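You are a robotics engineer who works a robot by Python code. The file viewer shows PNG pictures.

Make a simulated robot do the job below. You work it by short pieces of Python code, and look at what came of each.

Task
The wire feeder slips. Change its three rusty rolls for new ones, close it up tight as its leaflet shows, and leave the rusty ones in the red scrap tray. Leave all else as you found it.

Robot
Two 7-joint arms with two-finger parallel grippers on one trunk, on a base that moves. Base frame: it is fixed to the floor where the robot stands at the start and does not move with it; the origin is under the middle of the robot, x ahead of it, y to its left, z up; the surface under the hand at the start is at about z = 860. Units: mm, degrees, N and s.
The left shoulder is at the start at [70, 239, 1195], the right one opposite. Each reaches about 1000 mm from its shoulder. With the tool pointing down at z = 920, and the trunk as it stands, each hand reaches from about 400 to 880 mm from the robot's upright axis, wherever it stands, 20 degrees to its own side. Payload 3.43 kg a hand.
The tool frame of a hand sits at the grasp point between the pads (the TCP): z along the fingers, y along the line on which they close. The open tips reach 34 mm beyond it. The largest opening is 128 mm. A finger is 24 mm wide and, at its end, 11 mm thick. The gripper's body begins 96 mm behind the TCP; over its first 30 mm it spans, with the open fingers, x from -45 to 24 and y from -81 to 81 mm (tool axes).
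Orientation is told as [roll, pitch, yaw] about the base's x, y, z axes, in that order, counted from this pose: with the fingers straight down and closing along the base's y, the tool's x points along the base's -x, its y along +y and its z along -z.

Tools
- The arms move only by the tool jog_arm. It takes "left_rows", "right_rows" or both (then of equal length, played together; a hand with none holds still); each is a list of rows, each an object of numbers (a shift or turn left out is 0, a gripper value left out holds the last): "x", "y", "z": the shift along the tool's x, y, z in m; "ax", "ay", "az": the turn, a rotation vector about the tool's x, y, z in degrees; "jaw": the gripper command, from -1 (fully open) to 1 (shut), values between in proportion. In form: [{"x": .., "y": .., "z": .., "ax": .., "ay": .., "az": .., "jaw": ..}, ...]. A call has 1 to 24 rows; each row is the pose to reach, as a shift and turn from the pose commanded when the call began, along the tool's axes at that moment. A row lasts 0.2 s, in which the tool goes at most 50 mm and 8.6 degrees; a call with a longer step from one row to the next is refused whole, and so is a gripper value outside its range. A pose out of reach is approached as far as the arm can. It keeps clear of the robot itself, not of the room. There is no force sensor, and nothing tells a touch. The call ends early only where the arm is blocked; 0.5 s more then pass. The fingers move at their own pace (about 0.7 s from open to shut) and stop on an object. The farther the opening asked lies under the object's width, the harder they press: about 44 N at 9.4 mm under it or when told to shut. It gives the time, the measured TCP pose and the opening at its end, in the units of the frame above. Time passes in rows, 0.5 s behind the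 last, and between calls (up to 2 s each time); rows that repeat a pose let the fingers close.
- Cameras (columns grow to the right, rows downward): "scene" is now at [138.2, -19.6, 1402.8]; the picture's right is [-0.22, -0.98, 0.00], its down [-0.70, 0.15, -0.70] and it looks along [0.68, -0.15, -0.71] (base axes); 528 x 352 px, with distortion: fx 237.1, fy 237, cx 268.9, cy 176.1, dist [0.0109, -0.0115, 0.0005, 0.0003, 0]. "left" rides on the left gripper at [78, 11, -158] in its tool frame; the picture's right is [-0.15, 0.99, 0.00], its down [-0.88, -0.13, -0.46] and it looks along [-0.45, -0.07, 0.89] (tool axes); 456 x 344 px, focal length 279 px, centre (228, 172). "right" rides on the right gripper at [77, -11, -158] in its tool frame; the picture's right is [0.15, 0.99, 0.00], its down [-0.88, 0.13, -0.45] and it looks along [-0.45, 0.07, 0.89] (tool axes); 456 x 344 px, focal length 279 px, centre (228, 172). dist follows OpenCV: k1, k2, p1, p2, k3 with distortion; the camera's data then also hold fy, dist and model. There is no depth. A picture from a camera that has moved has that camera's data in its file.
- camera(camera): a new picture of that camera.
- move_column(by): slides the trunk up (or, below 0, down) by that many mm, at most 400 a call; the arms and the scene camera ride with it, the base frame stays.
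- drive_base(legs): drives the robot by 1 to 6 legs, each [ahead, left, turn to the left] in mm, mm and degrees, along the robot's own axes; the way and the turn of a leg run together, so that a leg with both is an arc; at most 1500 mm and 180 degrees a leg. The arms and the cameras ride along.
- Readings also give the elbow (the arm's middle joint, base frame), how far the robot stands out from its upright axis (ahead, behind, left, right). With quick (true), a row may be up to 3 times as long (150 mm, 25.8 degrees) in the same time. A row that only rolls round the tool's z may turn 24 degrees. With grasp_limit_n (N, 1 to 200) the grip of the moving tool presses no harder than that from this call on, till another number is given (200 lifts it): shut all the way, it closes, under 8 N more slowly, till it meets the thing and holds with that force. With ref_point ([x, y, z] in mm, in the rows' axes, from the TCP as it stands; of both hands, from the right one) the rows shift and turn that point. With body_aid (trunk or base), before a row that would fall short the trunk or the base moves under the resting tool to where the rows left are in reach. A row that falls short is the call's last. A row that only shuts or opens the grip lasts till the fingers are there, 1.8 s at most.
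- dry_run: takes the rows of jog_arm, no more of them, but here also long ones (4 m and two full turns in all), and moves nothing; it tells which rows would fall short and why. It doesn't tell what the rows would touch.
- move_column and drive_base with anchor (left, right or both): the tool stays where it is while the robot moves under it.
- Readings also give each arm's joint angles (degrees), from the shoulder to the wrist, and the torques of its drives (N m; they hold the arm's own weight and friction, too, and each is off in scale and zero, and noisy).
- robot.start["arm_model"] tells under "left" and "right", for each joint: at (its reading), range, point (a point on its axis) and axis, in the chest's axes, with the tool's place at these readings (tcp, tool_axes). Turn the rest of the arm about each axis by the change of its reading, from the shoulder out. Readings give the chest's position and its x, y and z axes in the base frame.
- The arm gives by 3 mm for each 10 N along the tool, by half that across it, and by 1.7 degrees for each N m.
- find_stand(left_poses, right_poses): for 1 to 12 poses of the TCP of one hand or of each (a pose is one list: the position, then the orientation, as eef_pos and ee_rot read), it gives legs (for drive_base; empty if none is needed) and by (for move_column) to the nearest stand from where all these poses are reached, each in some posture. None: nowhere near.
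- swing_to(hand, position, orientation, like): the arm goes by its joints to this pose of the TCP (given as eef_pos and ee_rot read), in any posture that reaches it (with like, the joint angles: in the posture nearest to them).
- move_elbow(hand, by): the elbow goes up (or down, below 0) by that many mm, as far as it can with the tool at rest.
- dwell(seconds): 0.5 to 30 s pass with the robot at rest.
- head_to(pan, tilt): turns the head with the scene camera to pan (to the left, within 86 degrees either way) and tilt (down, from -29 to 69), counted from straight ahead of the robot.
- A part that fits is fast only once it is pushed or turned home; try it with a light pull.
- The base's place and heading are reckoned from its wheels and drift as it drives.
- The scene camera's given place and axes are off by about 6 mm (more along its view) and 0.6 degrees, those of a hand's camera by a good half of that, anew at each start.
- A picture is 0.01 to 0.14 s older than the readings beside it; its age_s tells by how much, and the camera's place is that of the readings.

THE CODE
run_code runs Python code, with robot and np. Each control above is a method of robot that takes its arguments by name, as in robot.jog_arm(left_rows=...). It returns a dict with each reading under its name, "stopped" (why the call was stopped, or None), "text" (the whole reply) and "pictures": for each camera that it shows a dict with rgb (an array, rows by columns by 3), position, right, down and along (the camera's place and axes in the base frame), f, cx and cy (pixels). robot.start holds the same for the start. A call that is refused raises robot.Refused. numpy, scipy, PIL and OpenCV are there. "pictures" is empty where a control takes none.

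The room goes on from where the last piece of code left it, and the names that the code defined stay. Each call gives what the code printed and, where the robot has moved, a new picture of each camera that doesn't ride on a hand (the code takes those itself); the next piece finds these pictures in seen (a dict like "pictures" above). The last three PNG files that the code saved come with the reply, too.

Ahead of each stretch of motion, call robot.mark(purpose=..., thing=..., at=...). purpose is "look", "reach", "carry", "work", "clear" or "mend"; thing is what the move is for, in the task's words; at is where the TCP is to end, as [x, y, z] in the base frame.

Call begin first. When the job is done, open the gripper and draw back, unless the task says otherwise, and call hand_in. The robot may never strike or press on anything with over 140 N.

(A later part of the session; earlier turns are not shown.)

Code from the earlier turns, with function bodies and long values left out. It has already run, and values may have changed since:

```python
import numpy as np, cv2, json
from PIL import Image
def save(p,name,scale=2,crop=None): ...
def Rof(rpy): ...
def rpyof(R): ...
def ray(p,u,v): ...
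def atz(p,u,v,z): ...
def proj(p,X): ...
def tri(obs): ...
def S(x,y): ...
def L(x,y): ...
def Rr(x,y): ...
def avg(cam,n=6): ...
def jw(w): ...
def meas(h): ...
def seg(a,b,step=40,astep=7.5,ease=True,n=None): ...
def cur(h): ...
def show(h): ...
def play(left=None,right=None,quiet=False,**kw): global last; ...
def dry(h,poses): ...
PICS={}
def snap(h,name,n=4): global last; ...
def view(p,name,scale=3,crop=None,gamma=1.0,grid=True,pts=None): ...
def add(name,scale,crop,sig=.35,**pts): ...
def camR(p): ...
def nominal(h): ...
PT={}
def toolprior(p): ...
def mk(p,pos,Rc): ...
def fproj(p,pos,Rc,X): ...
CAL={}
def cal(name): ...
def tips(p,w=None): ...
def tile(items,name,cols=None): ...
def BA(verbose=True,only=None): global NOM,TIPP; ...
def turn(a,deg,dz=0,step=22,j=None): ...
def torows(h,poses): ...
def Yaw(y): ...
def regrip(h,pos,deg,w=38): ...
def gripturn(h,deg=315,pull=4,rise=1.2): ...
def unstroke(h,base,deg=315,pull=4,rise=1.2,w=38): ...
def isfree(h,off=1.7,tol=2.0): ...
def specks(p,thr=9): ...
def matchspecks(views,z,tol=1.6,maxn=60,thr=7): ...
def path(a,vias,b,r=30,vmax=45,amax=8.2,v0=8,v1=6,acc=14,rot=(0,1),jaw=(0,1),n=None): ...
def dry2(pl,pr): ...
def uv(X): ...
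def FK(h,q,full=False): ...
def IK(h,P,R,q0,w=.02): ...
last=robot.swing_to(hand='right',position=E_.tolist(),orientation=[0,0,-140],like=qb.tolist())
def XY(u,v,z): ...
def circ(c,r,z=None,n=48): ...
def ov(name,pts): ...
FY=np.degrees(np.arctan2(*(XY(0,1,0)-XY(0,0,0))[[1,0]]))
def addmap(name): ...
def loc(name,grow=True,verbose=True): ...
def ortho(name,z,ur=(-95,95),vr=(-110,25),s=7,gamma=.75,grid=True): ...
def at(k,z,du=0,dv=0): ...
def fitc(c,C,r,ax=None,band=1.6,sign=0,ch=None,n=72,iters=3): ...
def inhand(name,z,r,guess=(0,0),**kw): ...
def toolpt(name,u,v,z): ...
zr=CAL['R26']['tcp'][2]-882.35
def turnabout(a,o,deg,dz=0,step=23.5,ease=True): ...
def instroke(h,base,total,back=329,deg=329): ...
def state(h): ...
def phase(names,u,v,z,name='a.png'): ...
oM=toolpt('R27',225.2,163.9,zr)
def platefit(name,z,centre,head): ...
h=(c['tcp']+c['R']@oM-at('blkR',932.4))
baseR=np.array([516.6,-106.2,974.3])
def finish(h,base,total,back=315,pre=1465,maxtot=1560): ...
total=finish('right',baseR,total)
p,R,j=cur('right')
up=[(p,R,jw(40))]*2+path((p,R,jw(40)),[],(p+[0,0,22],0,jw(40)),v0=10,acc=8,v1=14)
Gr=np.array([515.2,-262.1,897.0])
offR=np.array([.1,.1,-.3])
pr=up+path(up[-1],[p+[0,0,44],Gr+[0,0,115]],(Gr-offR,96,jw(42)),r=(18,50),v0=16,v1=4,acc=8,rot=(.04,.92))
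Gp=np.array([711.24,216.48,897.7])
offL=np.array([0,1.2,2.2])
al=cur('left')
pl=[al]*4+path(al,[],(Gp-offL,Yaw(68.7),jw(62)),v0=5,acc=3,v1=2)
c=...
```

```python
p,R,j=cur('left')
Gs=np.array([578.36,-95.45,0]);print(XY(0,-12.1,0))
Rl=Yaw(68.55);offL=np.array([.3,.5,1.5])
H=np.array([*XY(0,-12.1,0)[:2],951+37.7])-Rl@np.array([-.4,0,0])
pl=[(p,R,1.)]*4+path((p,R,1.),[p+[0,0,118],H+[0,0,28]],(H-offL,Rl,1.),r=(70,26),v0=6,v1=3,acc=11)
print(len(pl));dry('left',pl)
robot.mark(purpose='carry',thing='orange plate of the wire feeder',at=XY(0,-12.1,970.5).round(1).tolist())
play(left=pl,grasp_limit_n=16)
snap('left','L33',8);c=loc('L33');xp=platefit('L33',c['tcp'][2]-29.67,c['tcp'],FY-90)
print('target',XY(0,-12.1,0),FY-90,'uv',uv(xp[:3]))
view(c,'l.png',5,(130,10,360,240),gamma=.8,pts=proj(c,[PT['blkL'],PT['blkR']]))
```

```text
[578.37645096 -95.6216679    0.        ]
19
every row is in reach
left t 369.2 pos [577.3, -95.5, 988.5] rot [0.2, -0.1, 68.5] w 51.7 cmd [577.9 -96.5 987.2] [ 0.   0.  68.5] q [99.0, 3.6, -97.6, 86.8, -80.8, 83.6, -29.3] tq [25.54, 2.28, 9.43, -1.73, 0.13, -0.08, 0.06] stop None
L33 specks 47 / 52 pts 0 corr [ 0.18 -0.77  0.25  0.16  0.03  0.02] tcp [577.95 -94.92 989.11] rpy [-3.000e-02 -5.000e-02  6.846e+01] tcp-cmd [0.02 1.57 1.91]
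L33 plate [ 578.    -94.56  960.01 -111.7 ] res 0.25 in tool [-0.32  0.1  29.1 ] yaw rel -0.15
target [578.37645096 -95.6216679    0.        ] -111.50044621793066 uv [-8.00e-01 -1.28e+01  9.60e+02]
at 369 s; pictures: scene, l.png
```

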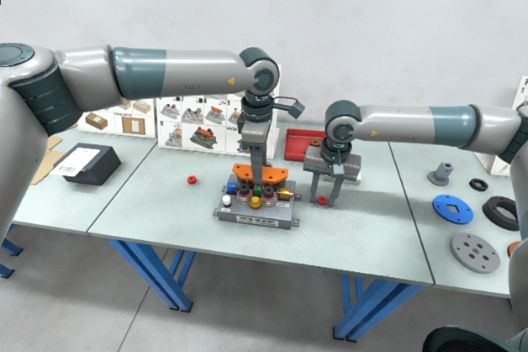

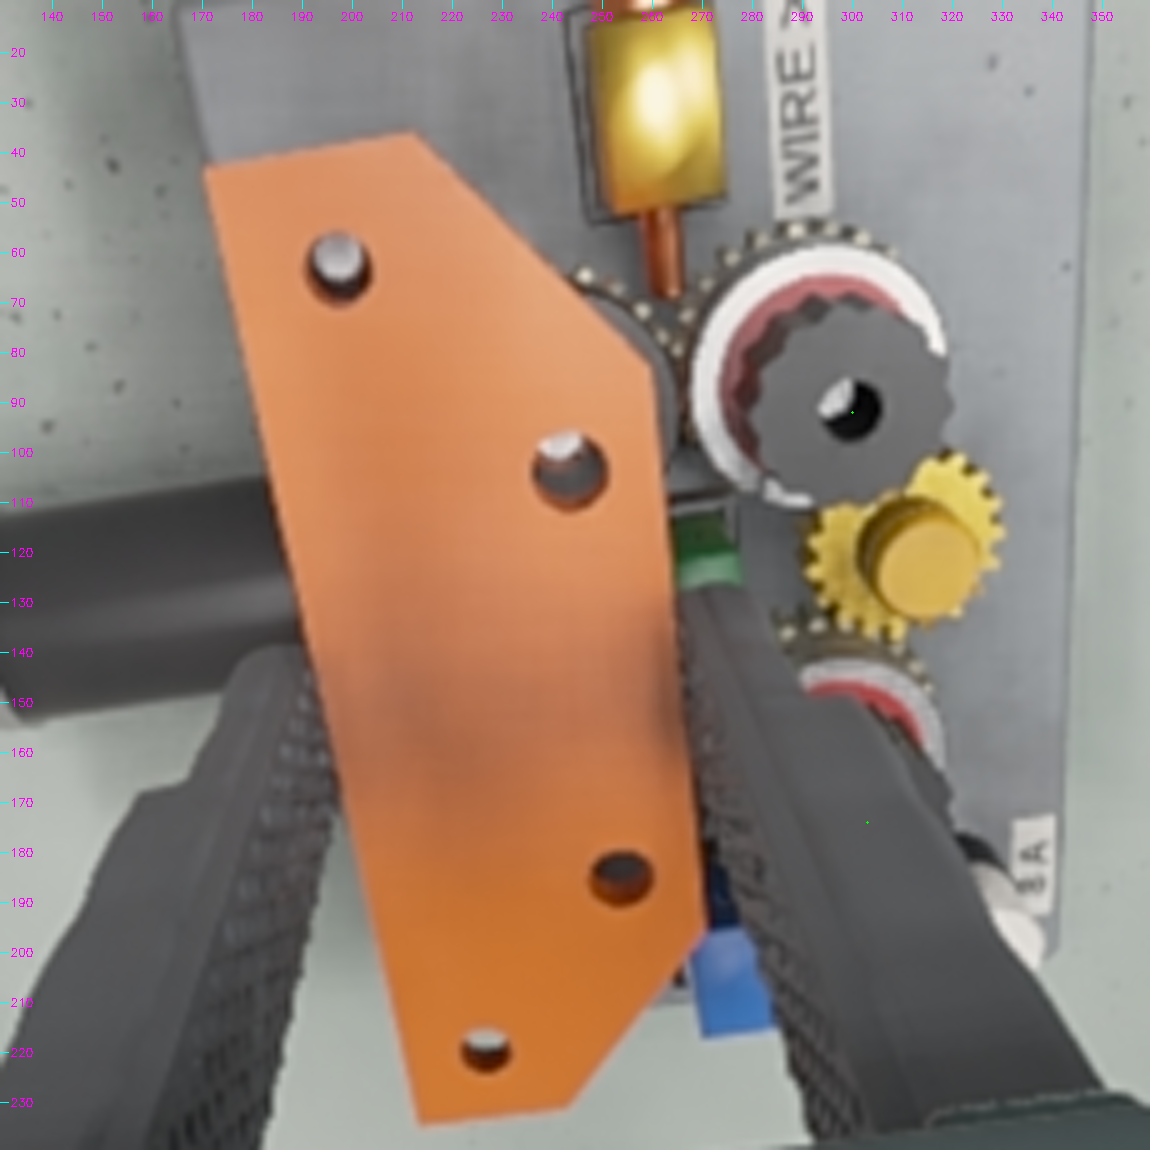

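```python
p,R,j=cur('left');p=p+[.25,-.8,0];z0=p[2]
robot.mark(purpose='work',thing='orange plate of the wire feeder',at=XY(0,-12.1,970.5).round(1).tolist())
play(left=[(np.array([p[0],p[1],z0+d]),R,j) for d in(-.5,-2,-3.5,-5,-7,-9,-11,-13)])
snap('left','L34',6);c=loc('L34')
def corners(name):
    return view(cal(name),None,4,(160,20,290,240),gamma=.8)
Image.fromarray(np.hstack([corners('L33'),corners('L34')])).save('l.png')
```

```text
left t 371.3 pos [577.5, -96.4, 977.3] rot [0.2, -0.1, 68.5] w 51.7 cmd [578.2 -97.3 974.2] [ 0.   0.  68.5] q [98.0, 3.3, -98.2, 86.7, -81.7, 82.8, -29.2] tq [24.86, 2.63, 9.13, -1.82, 0.02, -0.04, 0.0] stop None
L34 specks 45 / 50 pts 0 corr [-0.06 -0.8  -0.33  0.15  0.04  0.05] tcp [578.25 -96.39 976.44] rpy [-1.000e-02 -2.000e-02  6.844e+01] tcp-cmd [0.07 0.9  2.24]
at 371 s; pictures: scene, l.png
```

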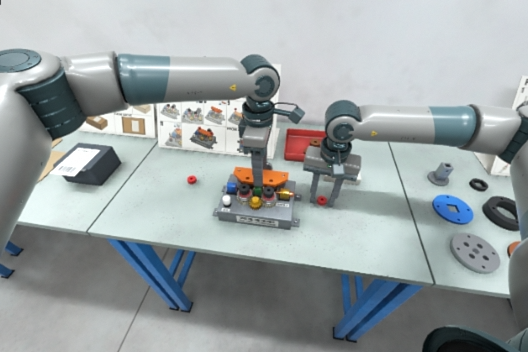

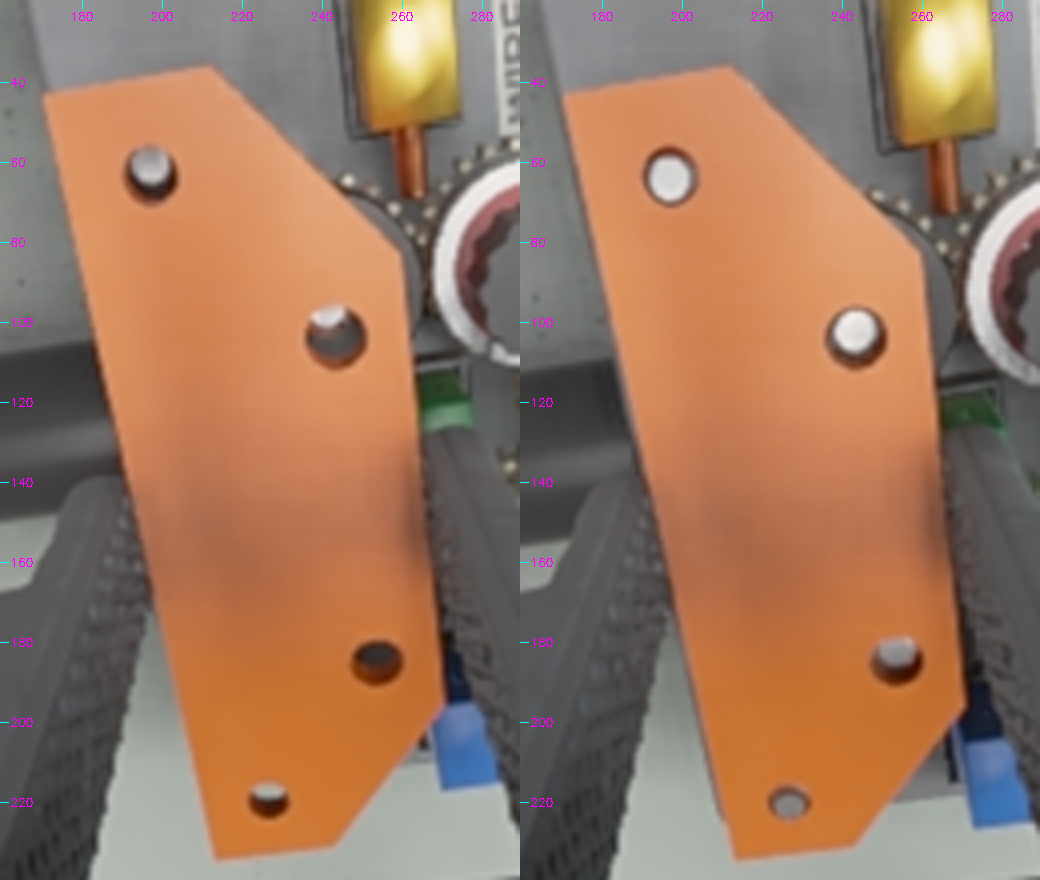

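```python
p,R,j=cur('left');p=p+[0,.3,0]
play(left=[(np.array([p[0],p[1],z]),R,j) for z in(972,970,968.2,966.6)])
snap('left','L35',6);c=loc('L35');xp=platefit('L35',941,c['tcp'],FY-90);platefit('P0',941,CAL['P0']['tcp'],FY-90)
Image.fromarray(np.hstack([corners('L34'),corners('L35')])).save('l.png')
```

```text
left t 372.3 pos [579.3, -95.5, 970.7] rot [0.2, -0.1, 68.5] w 51.7 cmd [578.2 -97.  966.6] [ 0.   0.  68.5] q [97.5, 3.4, -98.5, 86.7, -82.2, 82.4, -29.2] tq [23.51, 2.18, 8.14, -1.6, -0.19, -0.19, -0.06] stop None
L35 specks 47 / 49 pts 0 corr [-0.76 -1.72 -0.11  0.12  0.06  0.02] tcp [578.6  -95.85 970.39] rpy [ 2.000e-02 -1.000e-02  6.846e+01] tcp-cmd [0.42 1.14 3.79]
L35 plate [ 578.69  -95.39  941.14 -111.44] res 0.26 in tool [-0.46  0.08 29.25] yaw rel 0.1
P0 plate [ 578.19  -95.7   940.71 -111.49] res 0.16 in tool [-0.29 -0.19 29.17] yaw rel -0.07
at 372 s; pictures: scene, l.png
```

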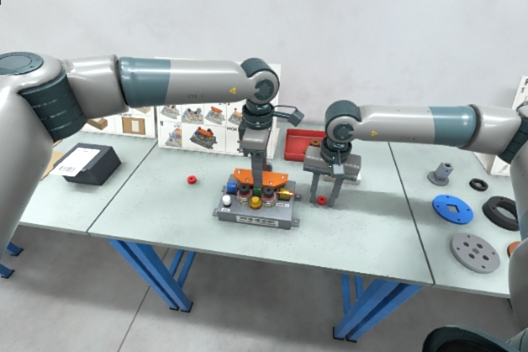

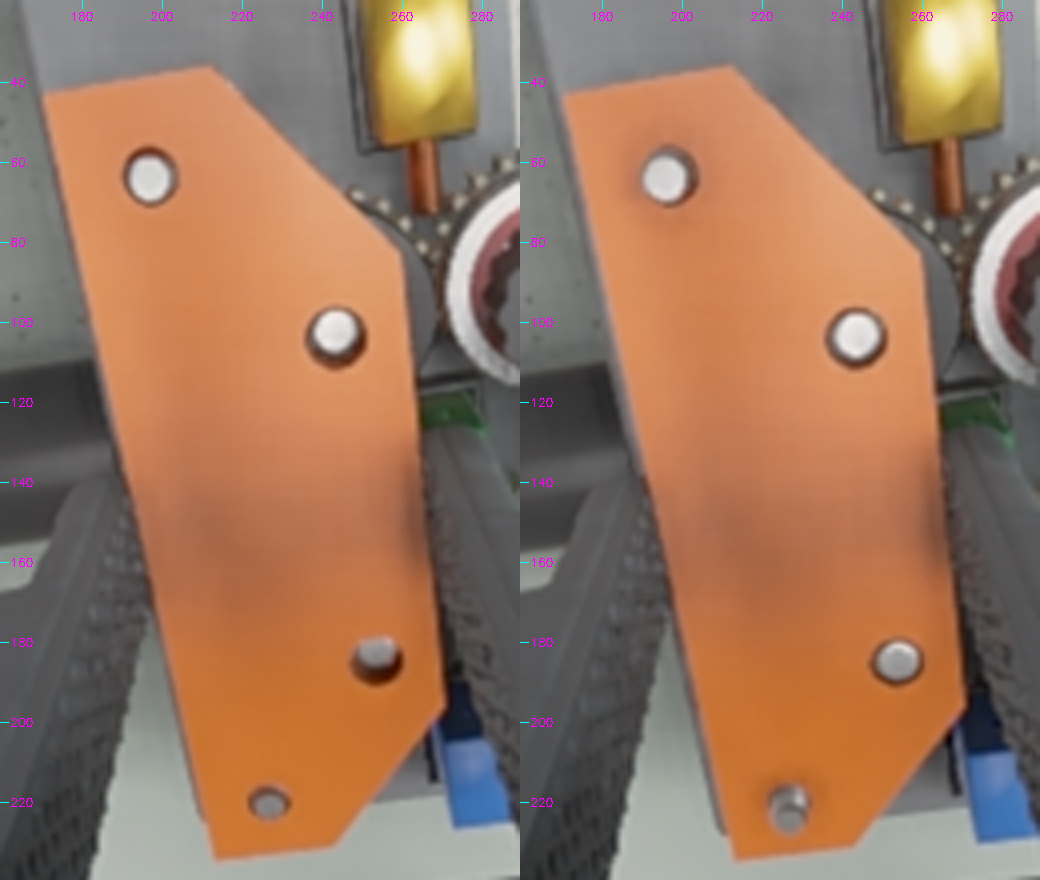

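```python
PT['studL']=np.array([612.15,-42.35,947.7]);PT['studR']=np.array([567.0,-157.5,947.7])
zq=CAL['R33']['tcp'][2]-878.1;o=toolpt('R33',224.9,161.8,zq);print(o)
p,R,j=cur('left');p=np.array([p[0],p[1],968.9])
q,Rq,j=cur('right');q=q+Rq@np.array([o[0],o[1],0])
play(left=[(p,R,1.),(p,R,jw(61))],right=[(q,Rq,jw(38)),(q,Rq,jw(34))],quiet=True)
up=path((p,R,jw(61)),[],(p+[0,0,26],0,jw(61)),v0=6,acc=8,v1=14)
Gk=np.array([680.35,101.6,896.6]);offL=np.array([.3,1.5,1.9])
pl=up+path(up[-1],[p+[0,0,48],Gk+[0,0,112]],(Gk-offL,118,jw(42)),r=(18,55),v0=16,v1=4,acc=8,rot=(.04,.92),jaw=(.1,.7))
offR=np.array([.1,.5,0]);H=at('studR',951.5+zq+17.7)
pr=[(q,Rq,1.)]*5+path((q,Rq,1.),[q+[0,0,118],H+[0,0,26]],(H-offR,0,1.),r=(45,24),v0=6,v1=3,acc=7)
print(len(pl),len(pr))
robot.mark(purpose='carry',thing='right red knob',at=at('studR',981).round(1).tolist())
if dry2(pl,pr):
    play(left=pl,right=pr,grasp_limit_n=200)
    snap('right','R34',6);c=loc('R34');view(c,'r.png',6,(160,40,360,200),gamma=.8,pts=proj(c,[PT[k] for k in('blkL','blkR','axL','axR')]))
    snap('left','L36',6);c=loc('L36');view(c,'l.png',8,(180,105,280,195),gamma=.8)
```

```text
[-0.09583587 -0.43495166 18.37832551]
21 17
every row is in reach
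left t 378.9 pos [680.1, 101.7, 897.4] rot [-0.1, 0.1, -173.4] w 42.8 cmd [680.1 100.1 894.7] [   0.     0.  -173.4] q [95.4, 21.0, -109.2, 82.1, -82.8, 73.5, 65.9] tq [27.33, 1.38, 8.94, -1.15, 0.01, -0.04, 0.01] stop None
right t 378.9 pos [566.9, -158.2, 987.4] rot [0.1, 0.2, -30.2] w 25.1 cmd [ 566.9 -158.   987.6] [  0.   0. -30.] q [91.2, 36.8, -87.3, 109.6, -88.0, 92.8, -76.9] tq [25.41, 1.63, 8.44, -0.04, -0.1, -0.16, -0.07] stop None
R34 specks 95 / 95 pts 0 corr [ 0.18  0.56 -0.03  0.07 -0.   -0.06] tcp [ 567.56 -157.6   987.5 ] rpy [ -0.06   0.24 -30.11] tcp-cmd [ 0.66  0.4  -0.08]
L36 specks 83 / 112 pts 0 corr [ 0.43 -1.09 -0.55 -0.02 -0.01 -0.02] tcp [679.9  101.79 896.68] rpy [-6.0000e-02  1.2000e-01 -1.7345e+02] tcp-cmd [-0.15  1.69  1.98]
at 379 s; pictures: scene, r.png, l.png
```

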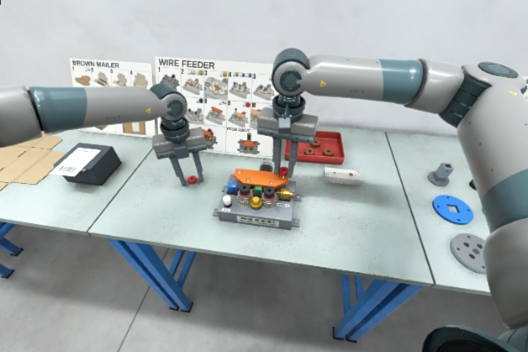

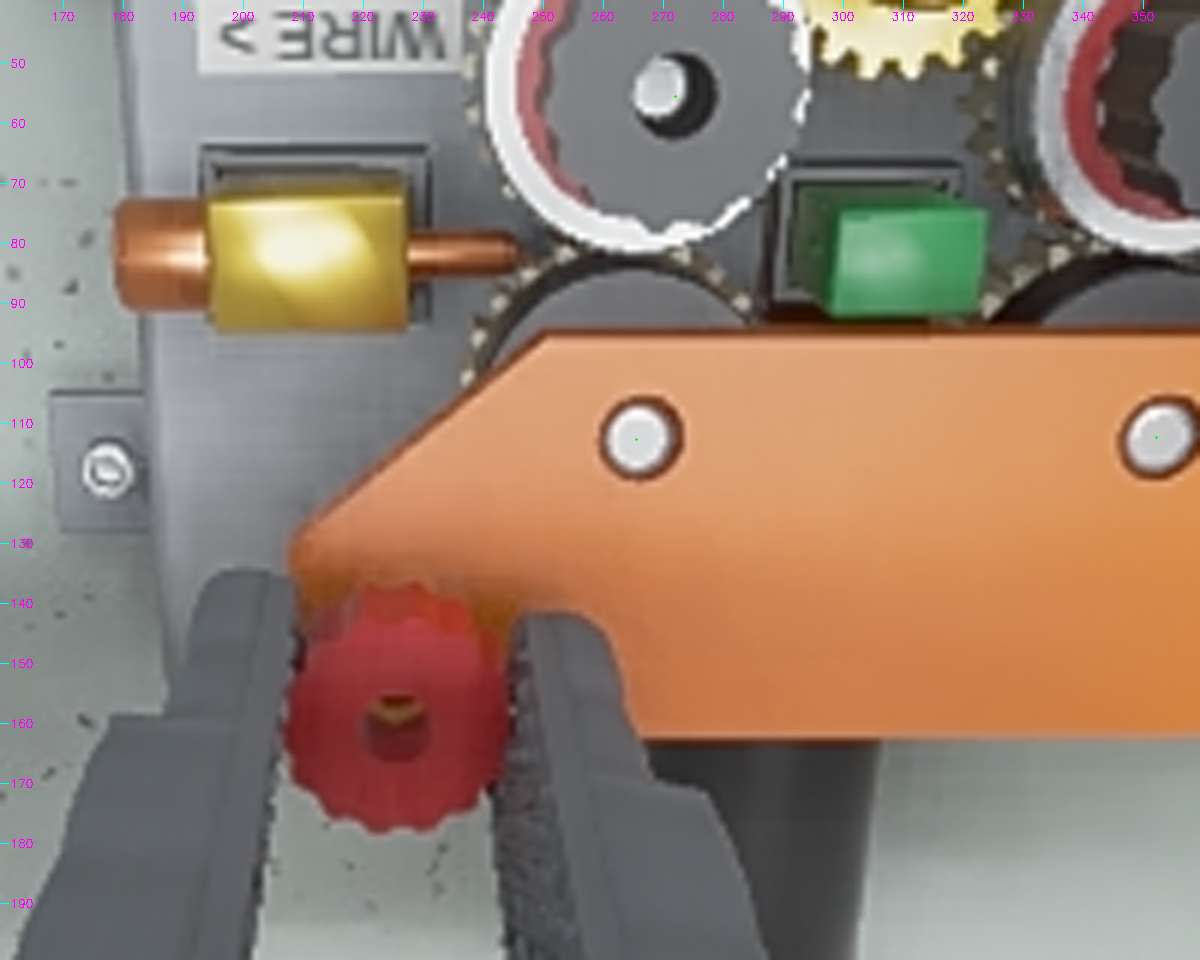

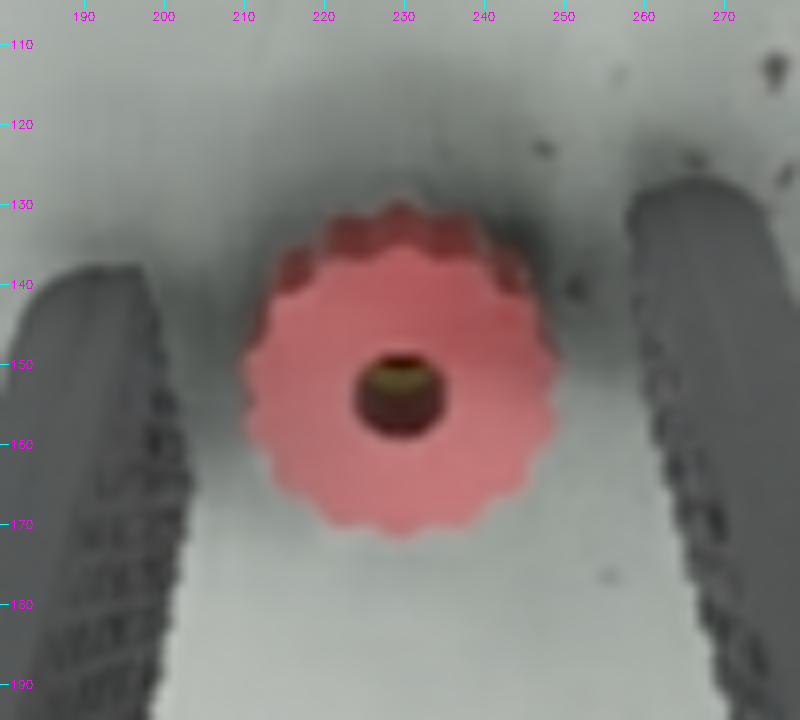

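```python
oN=toolpt('R34',225.6,160.9,zq);print(oN);inhand('R34',zq,4.0,guess=oN[:2],band=1.0,sign=1,ch=[1,0,0])
c=CAL['R34'];oN[2]=zq+17.7;e=c['tcp']+c['R']@oN-PT['studR'];print('knob bottom - stud',e)
p,R,j=cur('right');p=p-[e[0]*.9,e[1]*.9,0]
pr=[(np.array([p[0],p[1],z]),R,j) for z in(986.3,984.8,983.3,981.8,980.4,979.0)]
zl=CAL['L36']['tcp'][2]-878.1;o=inhand('L36',zl,4.0,band=1.5,sign=1,ch=[1,0,0])
q,Rq,j=cur('left');q=q+Rq@np.array([o[0],o[1],0])
pl=[(q,Rq,jw(34))]+[(q,Rq,1.)]*3+path((q,Rq,1.),[q+[0,0,85]],(np.array([672,92,1012.]),0,1.),r=40,v0=7,acc=14,v1=10)
robot.mark(purpose='work',thing='right red knob',at=at('studR',976.5).round(1).tolist())
if dry2(pl,pr):
    play(left=pl,right=pr)
    snap('right','R35',4);c=loc('R35');print('knob top - seated top',c['tcp']+c['R']@np.array([oN[0],oN[1],zq])-at('studR',957.9));view(c,'r.png',8,(180,110,280,200),gamma=.8)
    snap('left','L37',6);c=loc('L37');oO=inhand('L37',zl,4.0,band=1.2,sign=1,ch=[1,0,0]);view(c,'l.png',8,(180,105,280,195),gamma=.8)
```

```text
[ 0.6481567  -0.0565839  18.37832551]
R34 in hand [ 0.38  0.07 18.38] r 4.07 err 0.14
knob bottom - stud [-0.17210474  0.21740618  3.72716532]
L36 in hand [ 1.19 -0.25 18.58] r 4.05 err 0.04
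every row is in reach
left t 381.3 pos [671.3, 93.1, 1016.2] rot [-0.2, 0.1, -173.5] w 24.7 cmd [ 672.   92. 1012.] [   0.     0.  -173.4] q [104.7, 21.3, -105.5, 83.7, -75.5, 81.7, 66.1] tq [27.05, 1.21, 8.54, -2.42, 0.1, 0.09, -0.03] stop None
right t 381.3 pos [567.1, -157.9, 982.1] rot [0.1, 0.2, -30.1] w 25.0 cmd [ 567.1 -158.2  979. ] [  0.   0. -30.] q [90.7, 36.8, -87.4, 109.6, -88.4, 92.5, -77.0] tq [22.72, 1.08, 5.97, -0.43, -0.22, -0.08, -0.02] stop None
R35 specks 93 / 93 pts 0 corr [-0.22 -0.34  0.39  0.05  0.01 -0.  ] tcp [ 567.12 -157.71  982.27] rpy [-1.00e-02  1.80e-01 -3.01e+01] tcp-cmd [0.07 0.49 3.27]
knob top - seated top [-0.5190202   0.09416313  5.99123688]
L37 specks 106 / 115 pts 0 corr [ 0.27 -0.62 -0.13 -0.02 -0.   -0.07] tcp [ 671.53   93.76 1014.73] rpy [-1.3000e-01  1.4000e-01 -1.7347e+02] tcp-cmd [-0.47  1.76  2.73]
L37 in hand [-0.36 -0.15 18.58] r 3.69 err 0.16
at 381 s; pictures: scene, r.png, l.png
```

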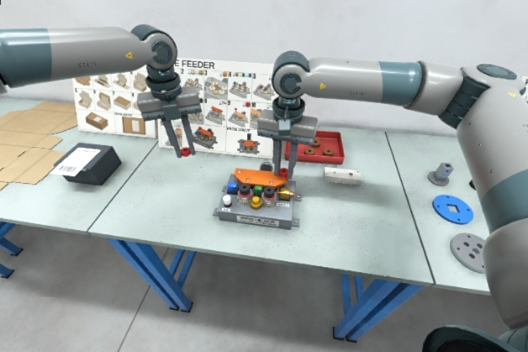

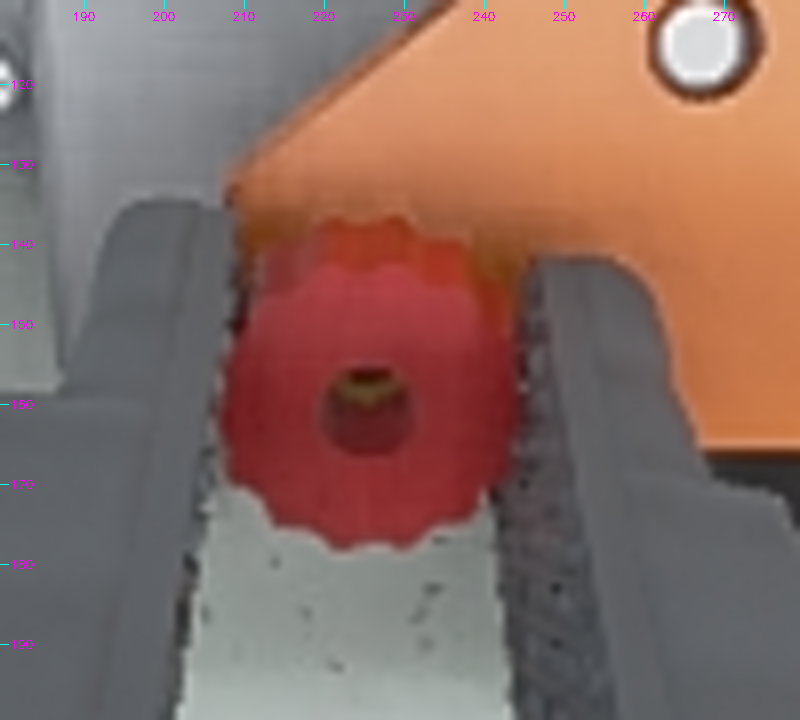

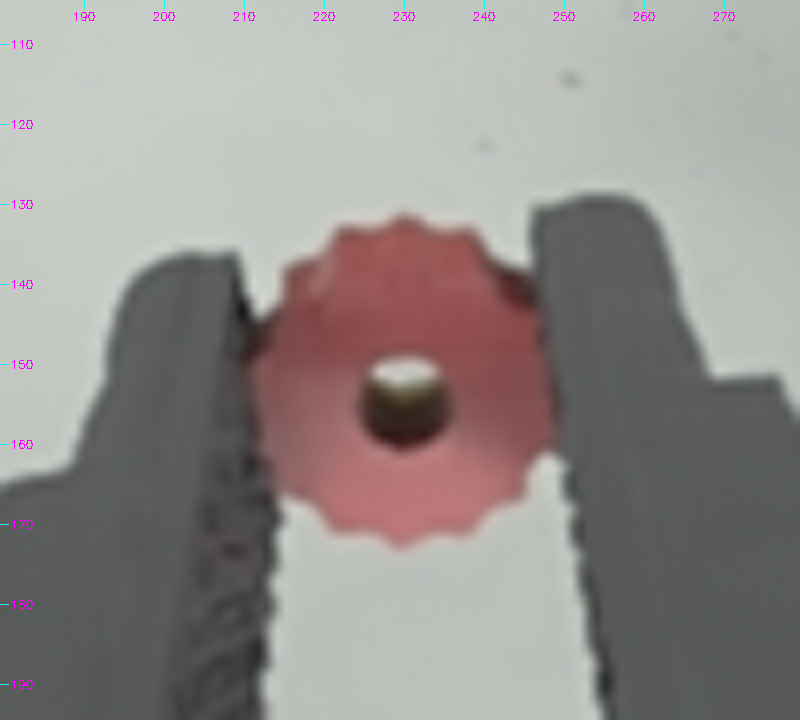

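```python
oN[0]=.4
p,R,j=cur('right');cmdp=p+[.2,0,0]
play(right=turnabout((cmdp,R,j),oN,-238,dz=-.6));total=238
snap('right','R36',4);c=loc('R36');inhand('R36',zq,4.0,guess=oN[:2],band=1.0,sign=1,ch=[1,0,0])
print('knob top - seated top',c['tcp']+c['R']@np.array([oN[0],oN[1],zq])-at('studR',957.9));view(c,'r.png',8,(180,110,280,200),gamma=.8)
```

```text
right t 384.2 pos [566.8, -160.1, 982.1] rot [0.1, 0.2, 92.2] w 25.0 cmd [ 566.8 -157.6  978.4] [ 0.  0. 92.] q [91.7, 36.6, -89.4, 109.7, -88.4, 91.3, 161.0] tq [22.09, 0.24, 6.63, -0.82, -0.37, -0.66, 0.07] stop None
R36 specks 141 / 143 pts 0 corr [ 0.02  1.06 -0.88  0.09  0.   -0.01] tcp [ 566.81 -157.65  981.37] rpy [-2.000e-02  2.000e-01  9.216e+01] tcp-cmd [ 0.   -0.    2.97]
R36 in hand [ 0.54 -0.09 18.38] r 4.22 err 0.04
knob top - seated top [-0.10947379 -0.60841568  5.08927982]
at 384 s; pictures: scene, r.png
```

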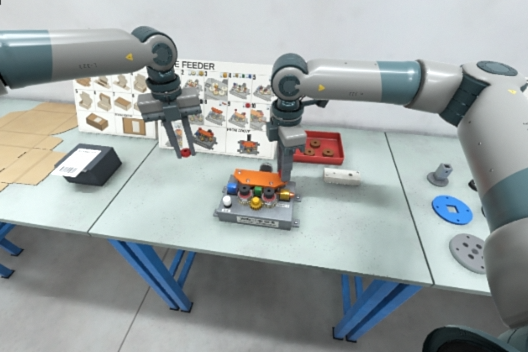

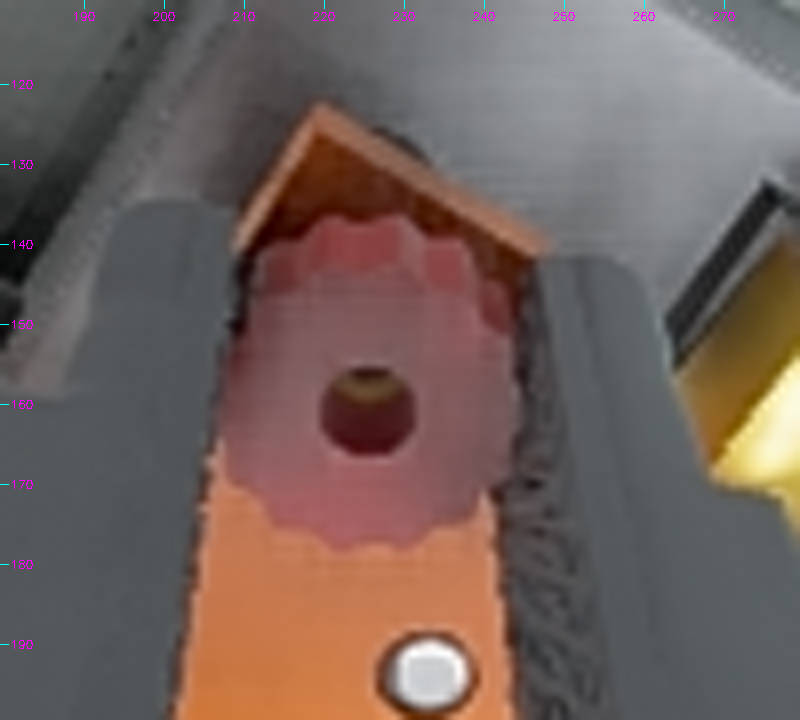

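```python
baseR=np.array([566.9,-157.9,977.6])
for i in range(3):
    total=instroke('right',baseR,total)
    if last['stopped'] or abs(last['right_joint torques'][6])>.4:break
else:
    total=finish('right',baseR,total,maxtot=1535)
snap('right','R37',4);c=loc('R37');inhand('R37',c['tcp'][2]-957.9,4.0,band=1.2,sign=1,ch=[1,-1,0]);view(c,'r.png',8,(180,110,280,200),gamma=.8,pts=ov('R37',[circ(PT['redR'],4.1,n=20),circ(PT['redR'],13.8)]))
```

```text
right t 392.7 pos [565.9, -158.3, 980.7] rot [0.2, 0.0, 92.0] w 24.4 cmd [ 566.9 -157.9  980.6] [ 0.  0. 92.] q [91.1, 36.8, -89.0, 109.8, -88.7, 91.1, 161.0] tq [25.85, 1.94, 8.32, -0.32, -0.19, -0.09, 0.05] stop None
total 567 yaw lag 0.0 tq7 0.05
right t 400.8 pos [567.0, -159.3, 979.6] rot [0.1, 0.0, 92.0] w 25.8 cmd [ 566.9 -157.9  979.5] [ 0.  0. 92.] q [90.4, 36.8, -88.4, 109.8, -89.1, 91.6, 161.0] tq [25.54, 1.37, 8.7, -0.61, -0.2, -0.12, 0.06] stop None
total 896 yaw lag 0.0 tq7 0.06
right t 409.0 pos [567.4, -158.0, 977.1] rot [0.0, -0.3, 92.3] w 25.9 cmd [ 566.9 -157.9  978.3] [ 0.  0. 92.] q [89.6, 36.9, -87.8, 110.1, -89.8, 91.8, 161.0] tq [25.21, 1.71, 8.32, -0.58, -0.19, 0.01, 0.05] stop None
total 1225 yaw lag 0.3 tq7 0.05
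1465 (np.float64(0.6), 0.33, 25.6) None
1475 (np.float64(0.6), 0.43, 25.7) None
1485 (np.float64(0.5), 0.33, 26.4) None
1495 (np.float64(0.2), 0.11, 25.2) None
1505 (np.float64(1.2), 0.54, 24.1) None
1515 (np.float64(1.3), 0.78, 24.1) None
1525 (np.float64(1.4), 0.84, 24.6) None
R37 specks 150 / 153 pts 0 corr [ 0.24 -0.44  0.19  0.14  0.03 -0.05] tcp [ 566.86 -157.99  978.23] rpy [-5.0000e-02 -2.6000e-01  1.0843e+02] tcp-cmd [-0.04 -0.09  0.63]
R37 in hand [-1.100e-01  2.000e-02  2.033e+01] r 4.23 err 0.04
at 421 s; pictures: scene, r.png
```

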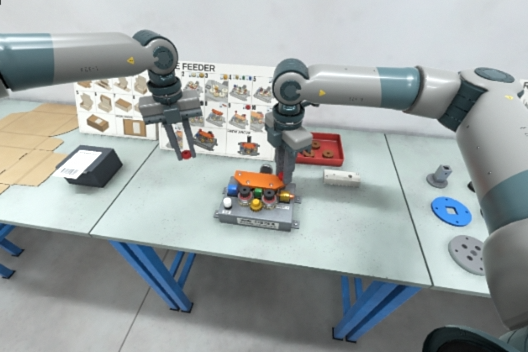

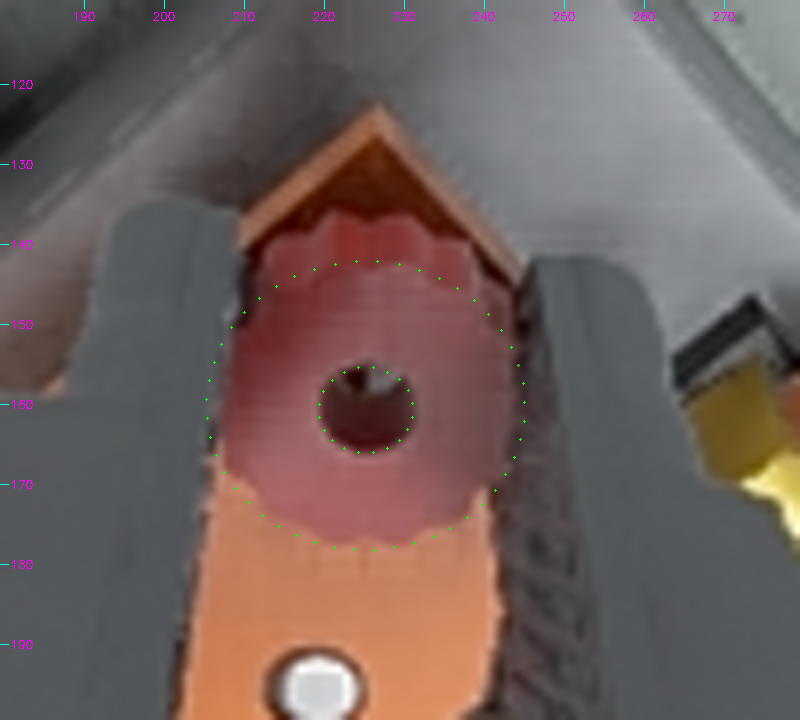

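```python
X,e=tri([(cal('L6'),794.5/3-.5,280.5/3-.5),(cal('L9'),782.5/3-.5,112.5/3-.5),(cal('L36'),229.6,153.9)]);print(X,e)
zl=CAL['L36']['tcp'][2]-X[2];zl=float(np.clip(zl,18.3,19.4));oO=toolpt('L37',230.15,154.85,zl);print(oO);oO[2]=zl+17.5
p,R,j=cur('right')
up=[(p,R,jw(44))]*2+path((p,R,jw(44)),[],(p+[0,0,24],0,jw(50)),v0=10,acc=8,v1=14)
pr=up+path(up[-1],[p+[0,0,70]],(np.array([490,-330,1090.]),70,jw(100)),r=45,v0=18,v1=8,acc=10,rot=(.1,1))
al=cur('left');offL=np.array([0,1.0,1.8])
H=at('studL',951.5+oO[2])-al[1]@np.array([oO[0],oO[1],0])
pl=[al]*(len(up)+3)+path(al,[H+[0,0,24]],(H-offL,0,1.),r=26,v0=6,acc=8,v1=3)
print(len(pl),len(pr))
robot.mark(purpose='carry',thing='left red knob',at=at('studL',982).round(1).tolist())
if dry2(pl,pr):
    play(left=pl,right=pr)
    snap('left','L38',6);c=loc('L38');view(c,'l.png',5,(140,90,370,245),gamma=.8,pts=proj(c,[PT[k] for k in('blkL','blkR','axL','axR','redR')]))
    inhand('L38',zl,4.0,guess=oO[:2],band=1.0,sign=1,ch=[1,-1,0])
    e=c['tcp']+c['R']@oO-PT['studL'];print('knob bottom - stud',e)
```

```text
[680.7 102.2 876.9] [0.2, 0.3, 0.0]
[ 0.22513852  0.02241025 19.4       ]
16 14
every row is in reach
left t 425.6 pos [612.2, -43.0, 988.5] rot [-0.2, 0.1, -173.4] w 25.1 cmd [611.9 -43.4 986.6] [   0.     0.  -173.4] q [102.6, 8.3, -105.0, 86.3, -76.7, 78.0, 81.5] tq [26.08, 2.88, 9.22, -2.5, 0.08, -0.04, 0.06] stop None
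right t 425.6 pos [488.8, -330.5, 1089.8] rot [-0.2, -0.1, 177.0] w 99.8 cmd [ 490. -330. 1090.] [  0.   0. 177.] q [97.2, 61.1, -77.9, 120.8, -77.4, 103.7, 64.6] tq [18.59, -0.67, 7.31, -1.44, -0.14, -0.15, 0.04] stop None
L38 specks 82 / 84 pts 0 corr [ 0.12 -0.96  0.09  0.02 -0.01  0.01] tcp [611.92 -42.5  988.88] rpy [-2.0000e-01  1.4000e-01 -1.7346e+02] tcp-cmd [-0.01  0.86  2.28]
L38 in hand [-0.51 -0.16 19.4 ] r 3.99 err 0.08
knob bottom - stud [ 0.07050777 -0.00490037  4.28355859]
at 426 s; pictures: scene, l.png
```

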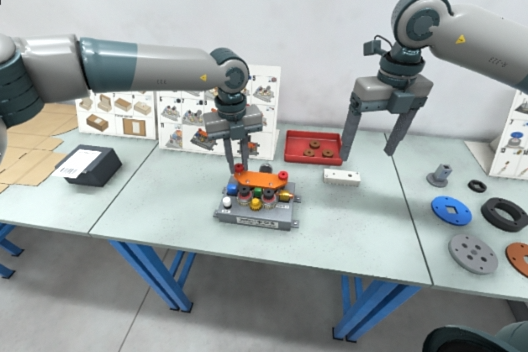

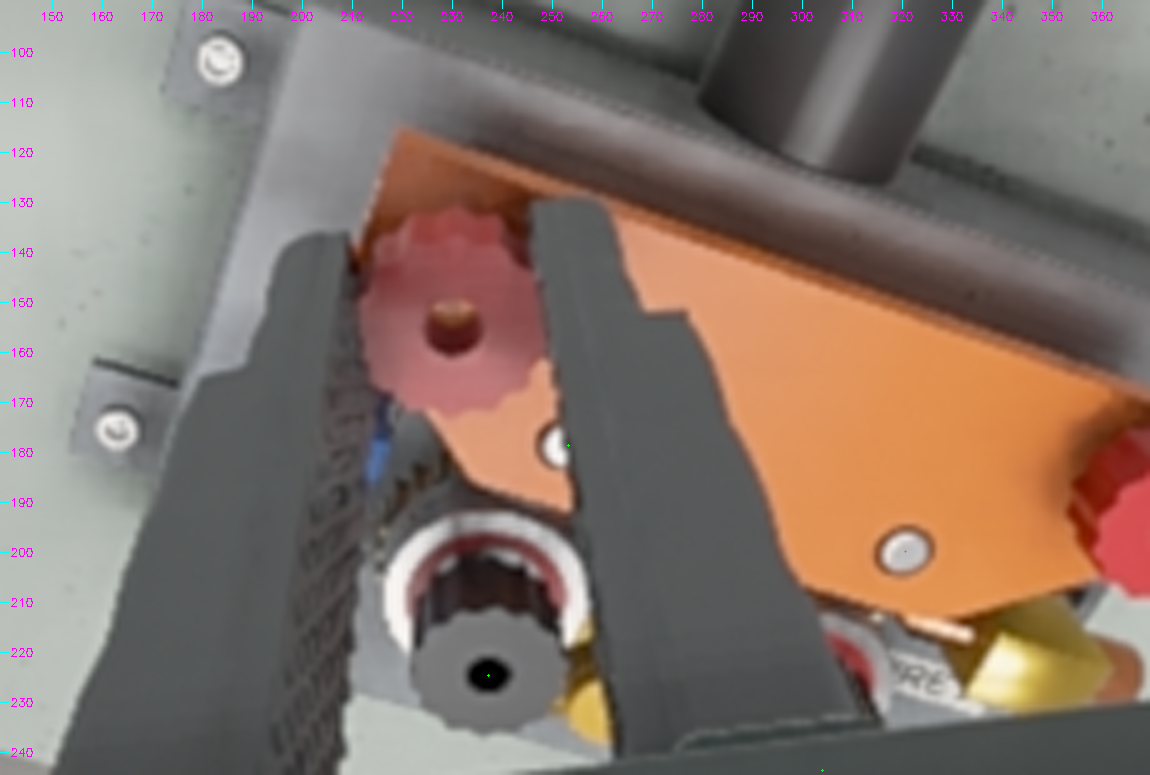

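```python
p,R,j=cur('left')
robot.mark(purpose='work',thing='left red knob',at=at('studL',977.5).round(1).tolist())
play(left=[(np.array([p[0],p[1],z]),R,j) for z in(985.2,983.7,982.2,980.8,979.4,978.1)])
snap('left','L39',4);c=loc('L39');h0=c['tcp']+c['R']@np.array([oO[0],oO[1],zl])-at('studL',957.9);print('knob top - seated top',h0)
if h0[2]<6.4:
    play(left=turnabout(cur('left'),[0,0],-243,dz=-.7));total=243
    snap('left','L40',4);c=loc('L40');print('knob top - seated top',c['tcp']+c['R']@np.array([oO[0],oO[1],zl])-at('studL',957.9))
view(c,'l.png',8,(180,105,280,195),gamma=.8)
```

```text
left t 426.8 pos [612.1, -43.9, 982.7] rot [-0.2, 0.1, -173.5] w 24.5 cmd [611.9 -43.4 978.1] [   0.     0.  -173.4] q [102.1, 8.3, -105.3, 86.4, -77.2, 77.5, 81.7] tq [23.85, 3.0, 7.9, -1.85, -0.03, 0.12, 0.04] stop None
L39 specks 83 / 85 pts 0 corr [ 0.57 -0.32 -0.02 -0.01  0.02 -0.02] tcp [611.71 -42.66 982.25] rpy [-1.700e-01  1.600e-01 -1.735e+02] tcp-cmd [-0.22  0.69  4.15]
knob top - seated top [-0.17185501 -0.24851791  4.94937475]
left t 429.7 pos [611.7, -42.8, 982.3] rot [-0.3, -0.2, -56.1] w 24.2 cmd [611.9 -43.4 977.4] [  0.    0.  -56.4] q [94.6, 9.7, -93.9, 86.3, -85.4, 86.8, -159.9] tq [23.12, 2.29, 7.7, 0.16, 0.21, 0.48, -0.03] stop None
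L40 specks 103 / 103 pts 0 corr [ 0.38 -0.26 -0.09 -0.03 -0.01  0.03] tcp [612.64 -42.65 981.34] rpy [ -0.26  -0.16 -56.22] tcp-cmd [0.72 0.71 3.94]
knob top - seated top [ 0.34050539 -0.19227087  4.04106689]
at 430 s; pictures: scene, l.png
```

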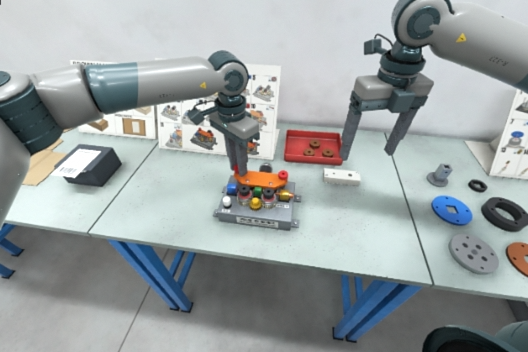

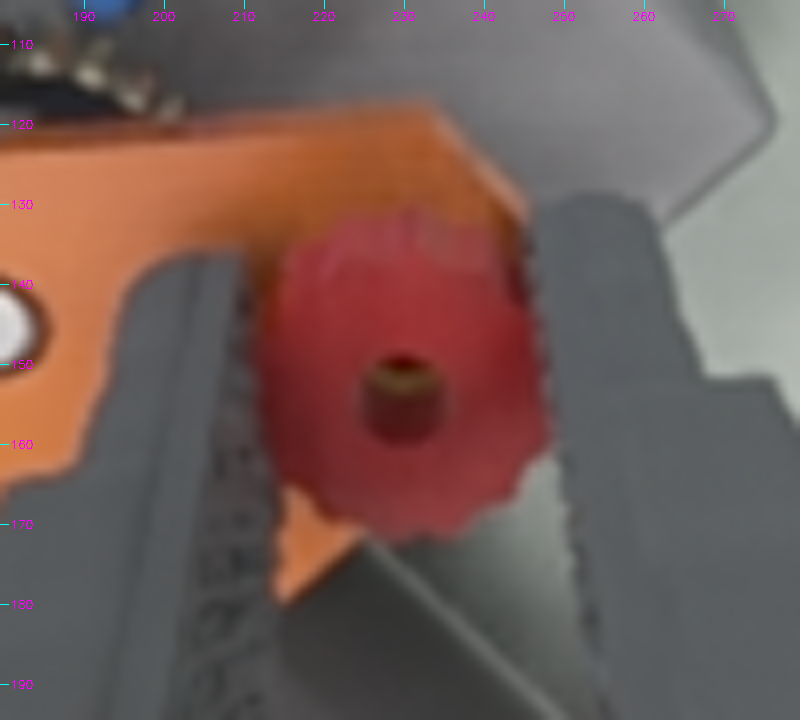

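```python
baseL=np.array([612.1,-43.1,976.0])
for i in range(3):
    total=instroke('left',baseL,total,315,315)
    if last['stopped'] or abs(last['left_joint torques'][6])>.4:break
else:
    total=finish('left',baseL,total,maxtot=1505)
show('left')
snap('left','L41',4);c=loc('L41');inhand('L41',c['tcp'][2]-957.9,4.0,band=1.2,sign=1,ch=[1,-1,0]);view(c,'l.png',8,(180,105,280,195),gamma=.8,pts=ov('L41',[circ(PT['redL'],4.1,n=20),circ(PT['redL'],13.8)]))
```

```text
left t 437.9 pos [611.1, -41.8, 982.2] rot [0.1, 0.0, -56.4] w 24.3 cmd [612.1 -43.1 979.1] [  0.    0.  -56.4] q [94.7, 9.6, -94.2, 86.2, -85.2, 86.9, -160.0] tq [25.76, 1.37, 9.24, -1.32, -0.04, 0.15, -0.02] stop None
total 558 yaw lag 0.0 tq7 -0.02
left t 446.0 pos [612.3, -42.2, 979.4] rot [-0.3, -0.2, -56.5] w 24.4 cmd [612.1 -43.1 978. ] [  0.    0.  -56.4] q [94.6, 9.7, -94.1, 86.4, -85.4, 86.7, -160.0] tq [24.7, 2.19, 8.6, 0.06, 0.59, 0.41, -0.07] stop None
total 873 yaw lag -0.1 tq7 -0.07
left t 454.3 pos [613.3, -41.8, 980.1] rot [-0.1, 0.0, -56.2] w 24.4 cmd [612.1 -43.1 976.9] [  0.    0.  -56.4] q [94.3, 9.6, -93.9, 86.2, -85.7, 87.1, -159.9] tq [26.8, 1.71, 8.54, -1.66, -0.22, 0.07, 0.0] stop None
total 1188 yaw lag 0.2 tq7 0.0
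1465 (np.float64(0.9), -0.51, 24.2) None
1475 (np.float64(1.2), -0.73, 24.3) None
1485 (np.float64(1.7), -0.93, 24.5) None
1495 (np.float64(0.7), -0.66, 25.6) None
left t 464.8 pos [612.1, -44.4, 979.0] rot [-0.1, -0.1, -47.7] w 25.6 cmd [612.1 -43.1 976. ] [  0.    0.  -48.4] q [94.4, 9.6, -94.3, 86.4, -85.6, 86.4, -151.1] tq [25.76, 1.65, 9.22, -0.51, 0.1, 0.37, -0.66] stop None
L41 specks 90 / 93 pts 0 corr [-0.12  0.82 -0.29  0.07  0.07 -0.2 ] tcp [612.48 -42.48 978.18] rpy [-1.600e-01 -1.000e-02 -4.748e+01] tcp-cmd [0.38 0.62 2.18]
L41 in hand [ 0.18 -0.17 20.28] r 4.15 err 0.05
at 465 s; pictures: scene, l.png
```

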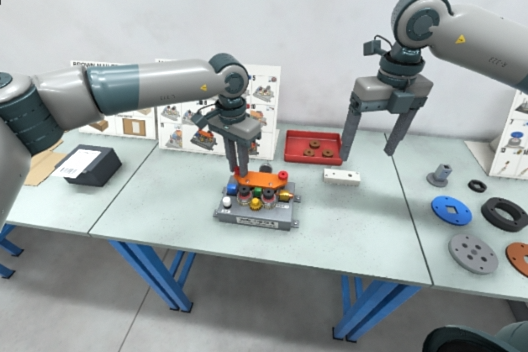

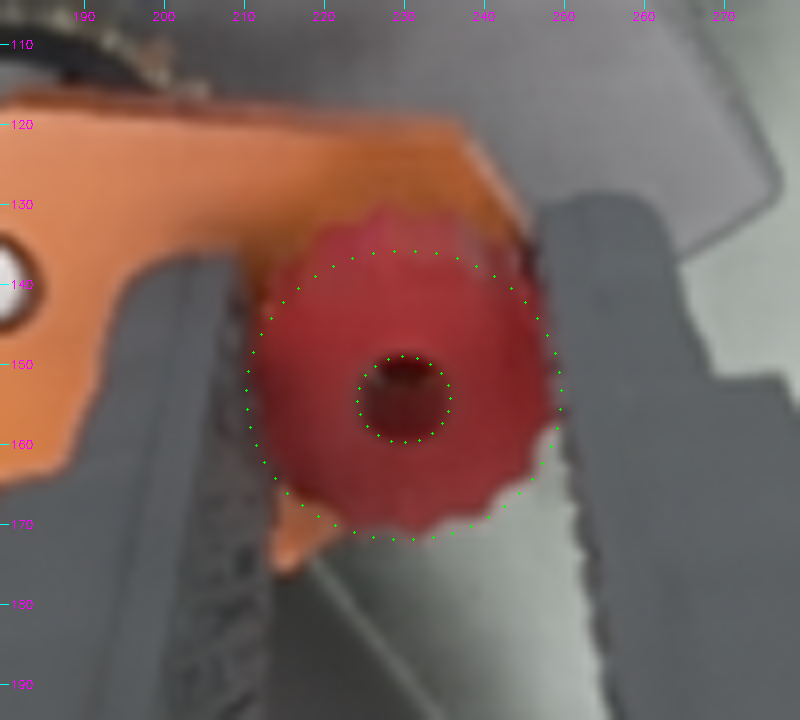

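```python
p,R,j=cur('left')
up=[(p,R,jw(44))]*2+path((p,R,jw(44)),[],(p+[0,0,24],0,jw(50)),v0=10,acc=8,v1=14)
pl=up+path(up[-1],[p+[0,0,80]],(np.array([569.6,113.4,1125.]),Yaw(0),-1.),r=50,v0=18,v1=8,acc=10,rot=(.1,1))
robot.mark(purpose='clear',thing='wire feeder',at=[570,113,1126])
play(left=pl)
snap('left','LF',8);loc('LF',grow=False);sf=snap('scene','SF',8);snap('right','RF',6)
tile([(PICS['L0'],4,(0,20,190,190),.8,None),(PICS['LF'],4,(0,20,190,190),.8,ov('LF',[PT[k] for k in('redL','redR','blkL','blkR','axL','axR','yel','gFL','gFR')]))],'a.png')
tile([(PICS['S0'],5,(140,110,390,240),1,None),(sf,5,(140,110,390,240),1,None)],'b.png',1)
view(PICS['RF'],'c.png',2.5,gamma=.85)
```

```text
left t 468.1 pos [568.8, 114.6, 1126.4] rot [-0.2, -0.1, -0.1] w 128.3 cmd [ 569.6  113.4 1125. ] [0. 0. 0.] q [109.2, 30.2, -91.4, 102.6, -72.2, 94.2, -107.1] tq [22.97, -0.93, 9.0, -2.99, 0.17, -0.03, 0.08] stop None
LF specks 55 / 65 pts 0 corr [ 0.18  0.4   0.43  0.08 -0.02 -0.03] tcp [ 569.43  115.36 1127.07] rpy [-0.27 -0.11 -0.05] tcp-cmd [-0.17  1.96  2.07]
at 468 s; pictures: scene, a.png, b.png, c.png
```

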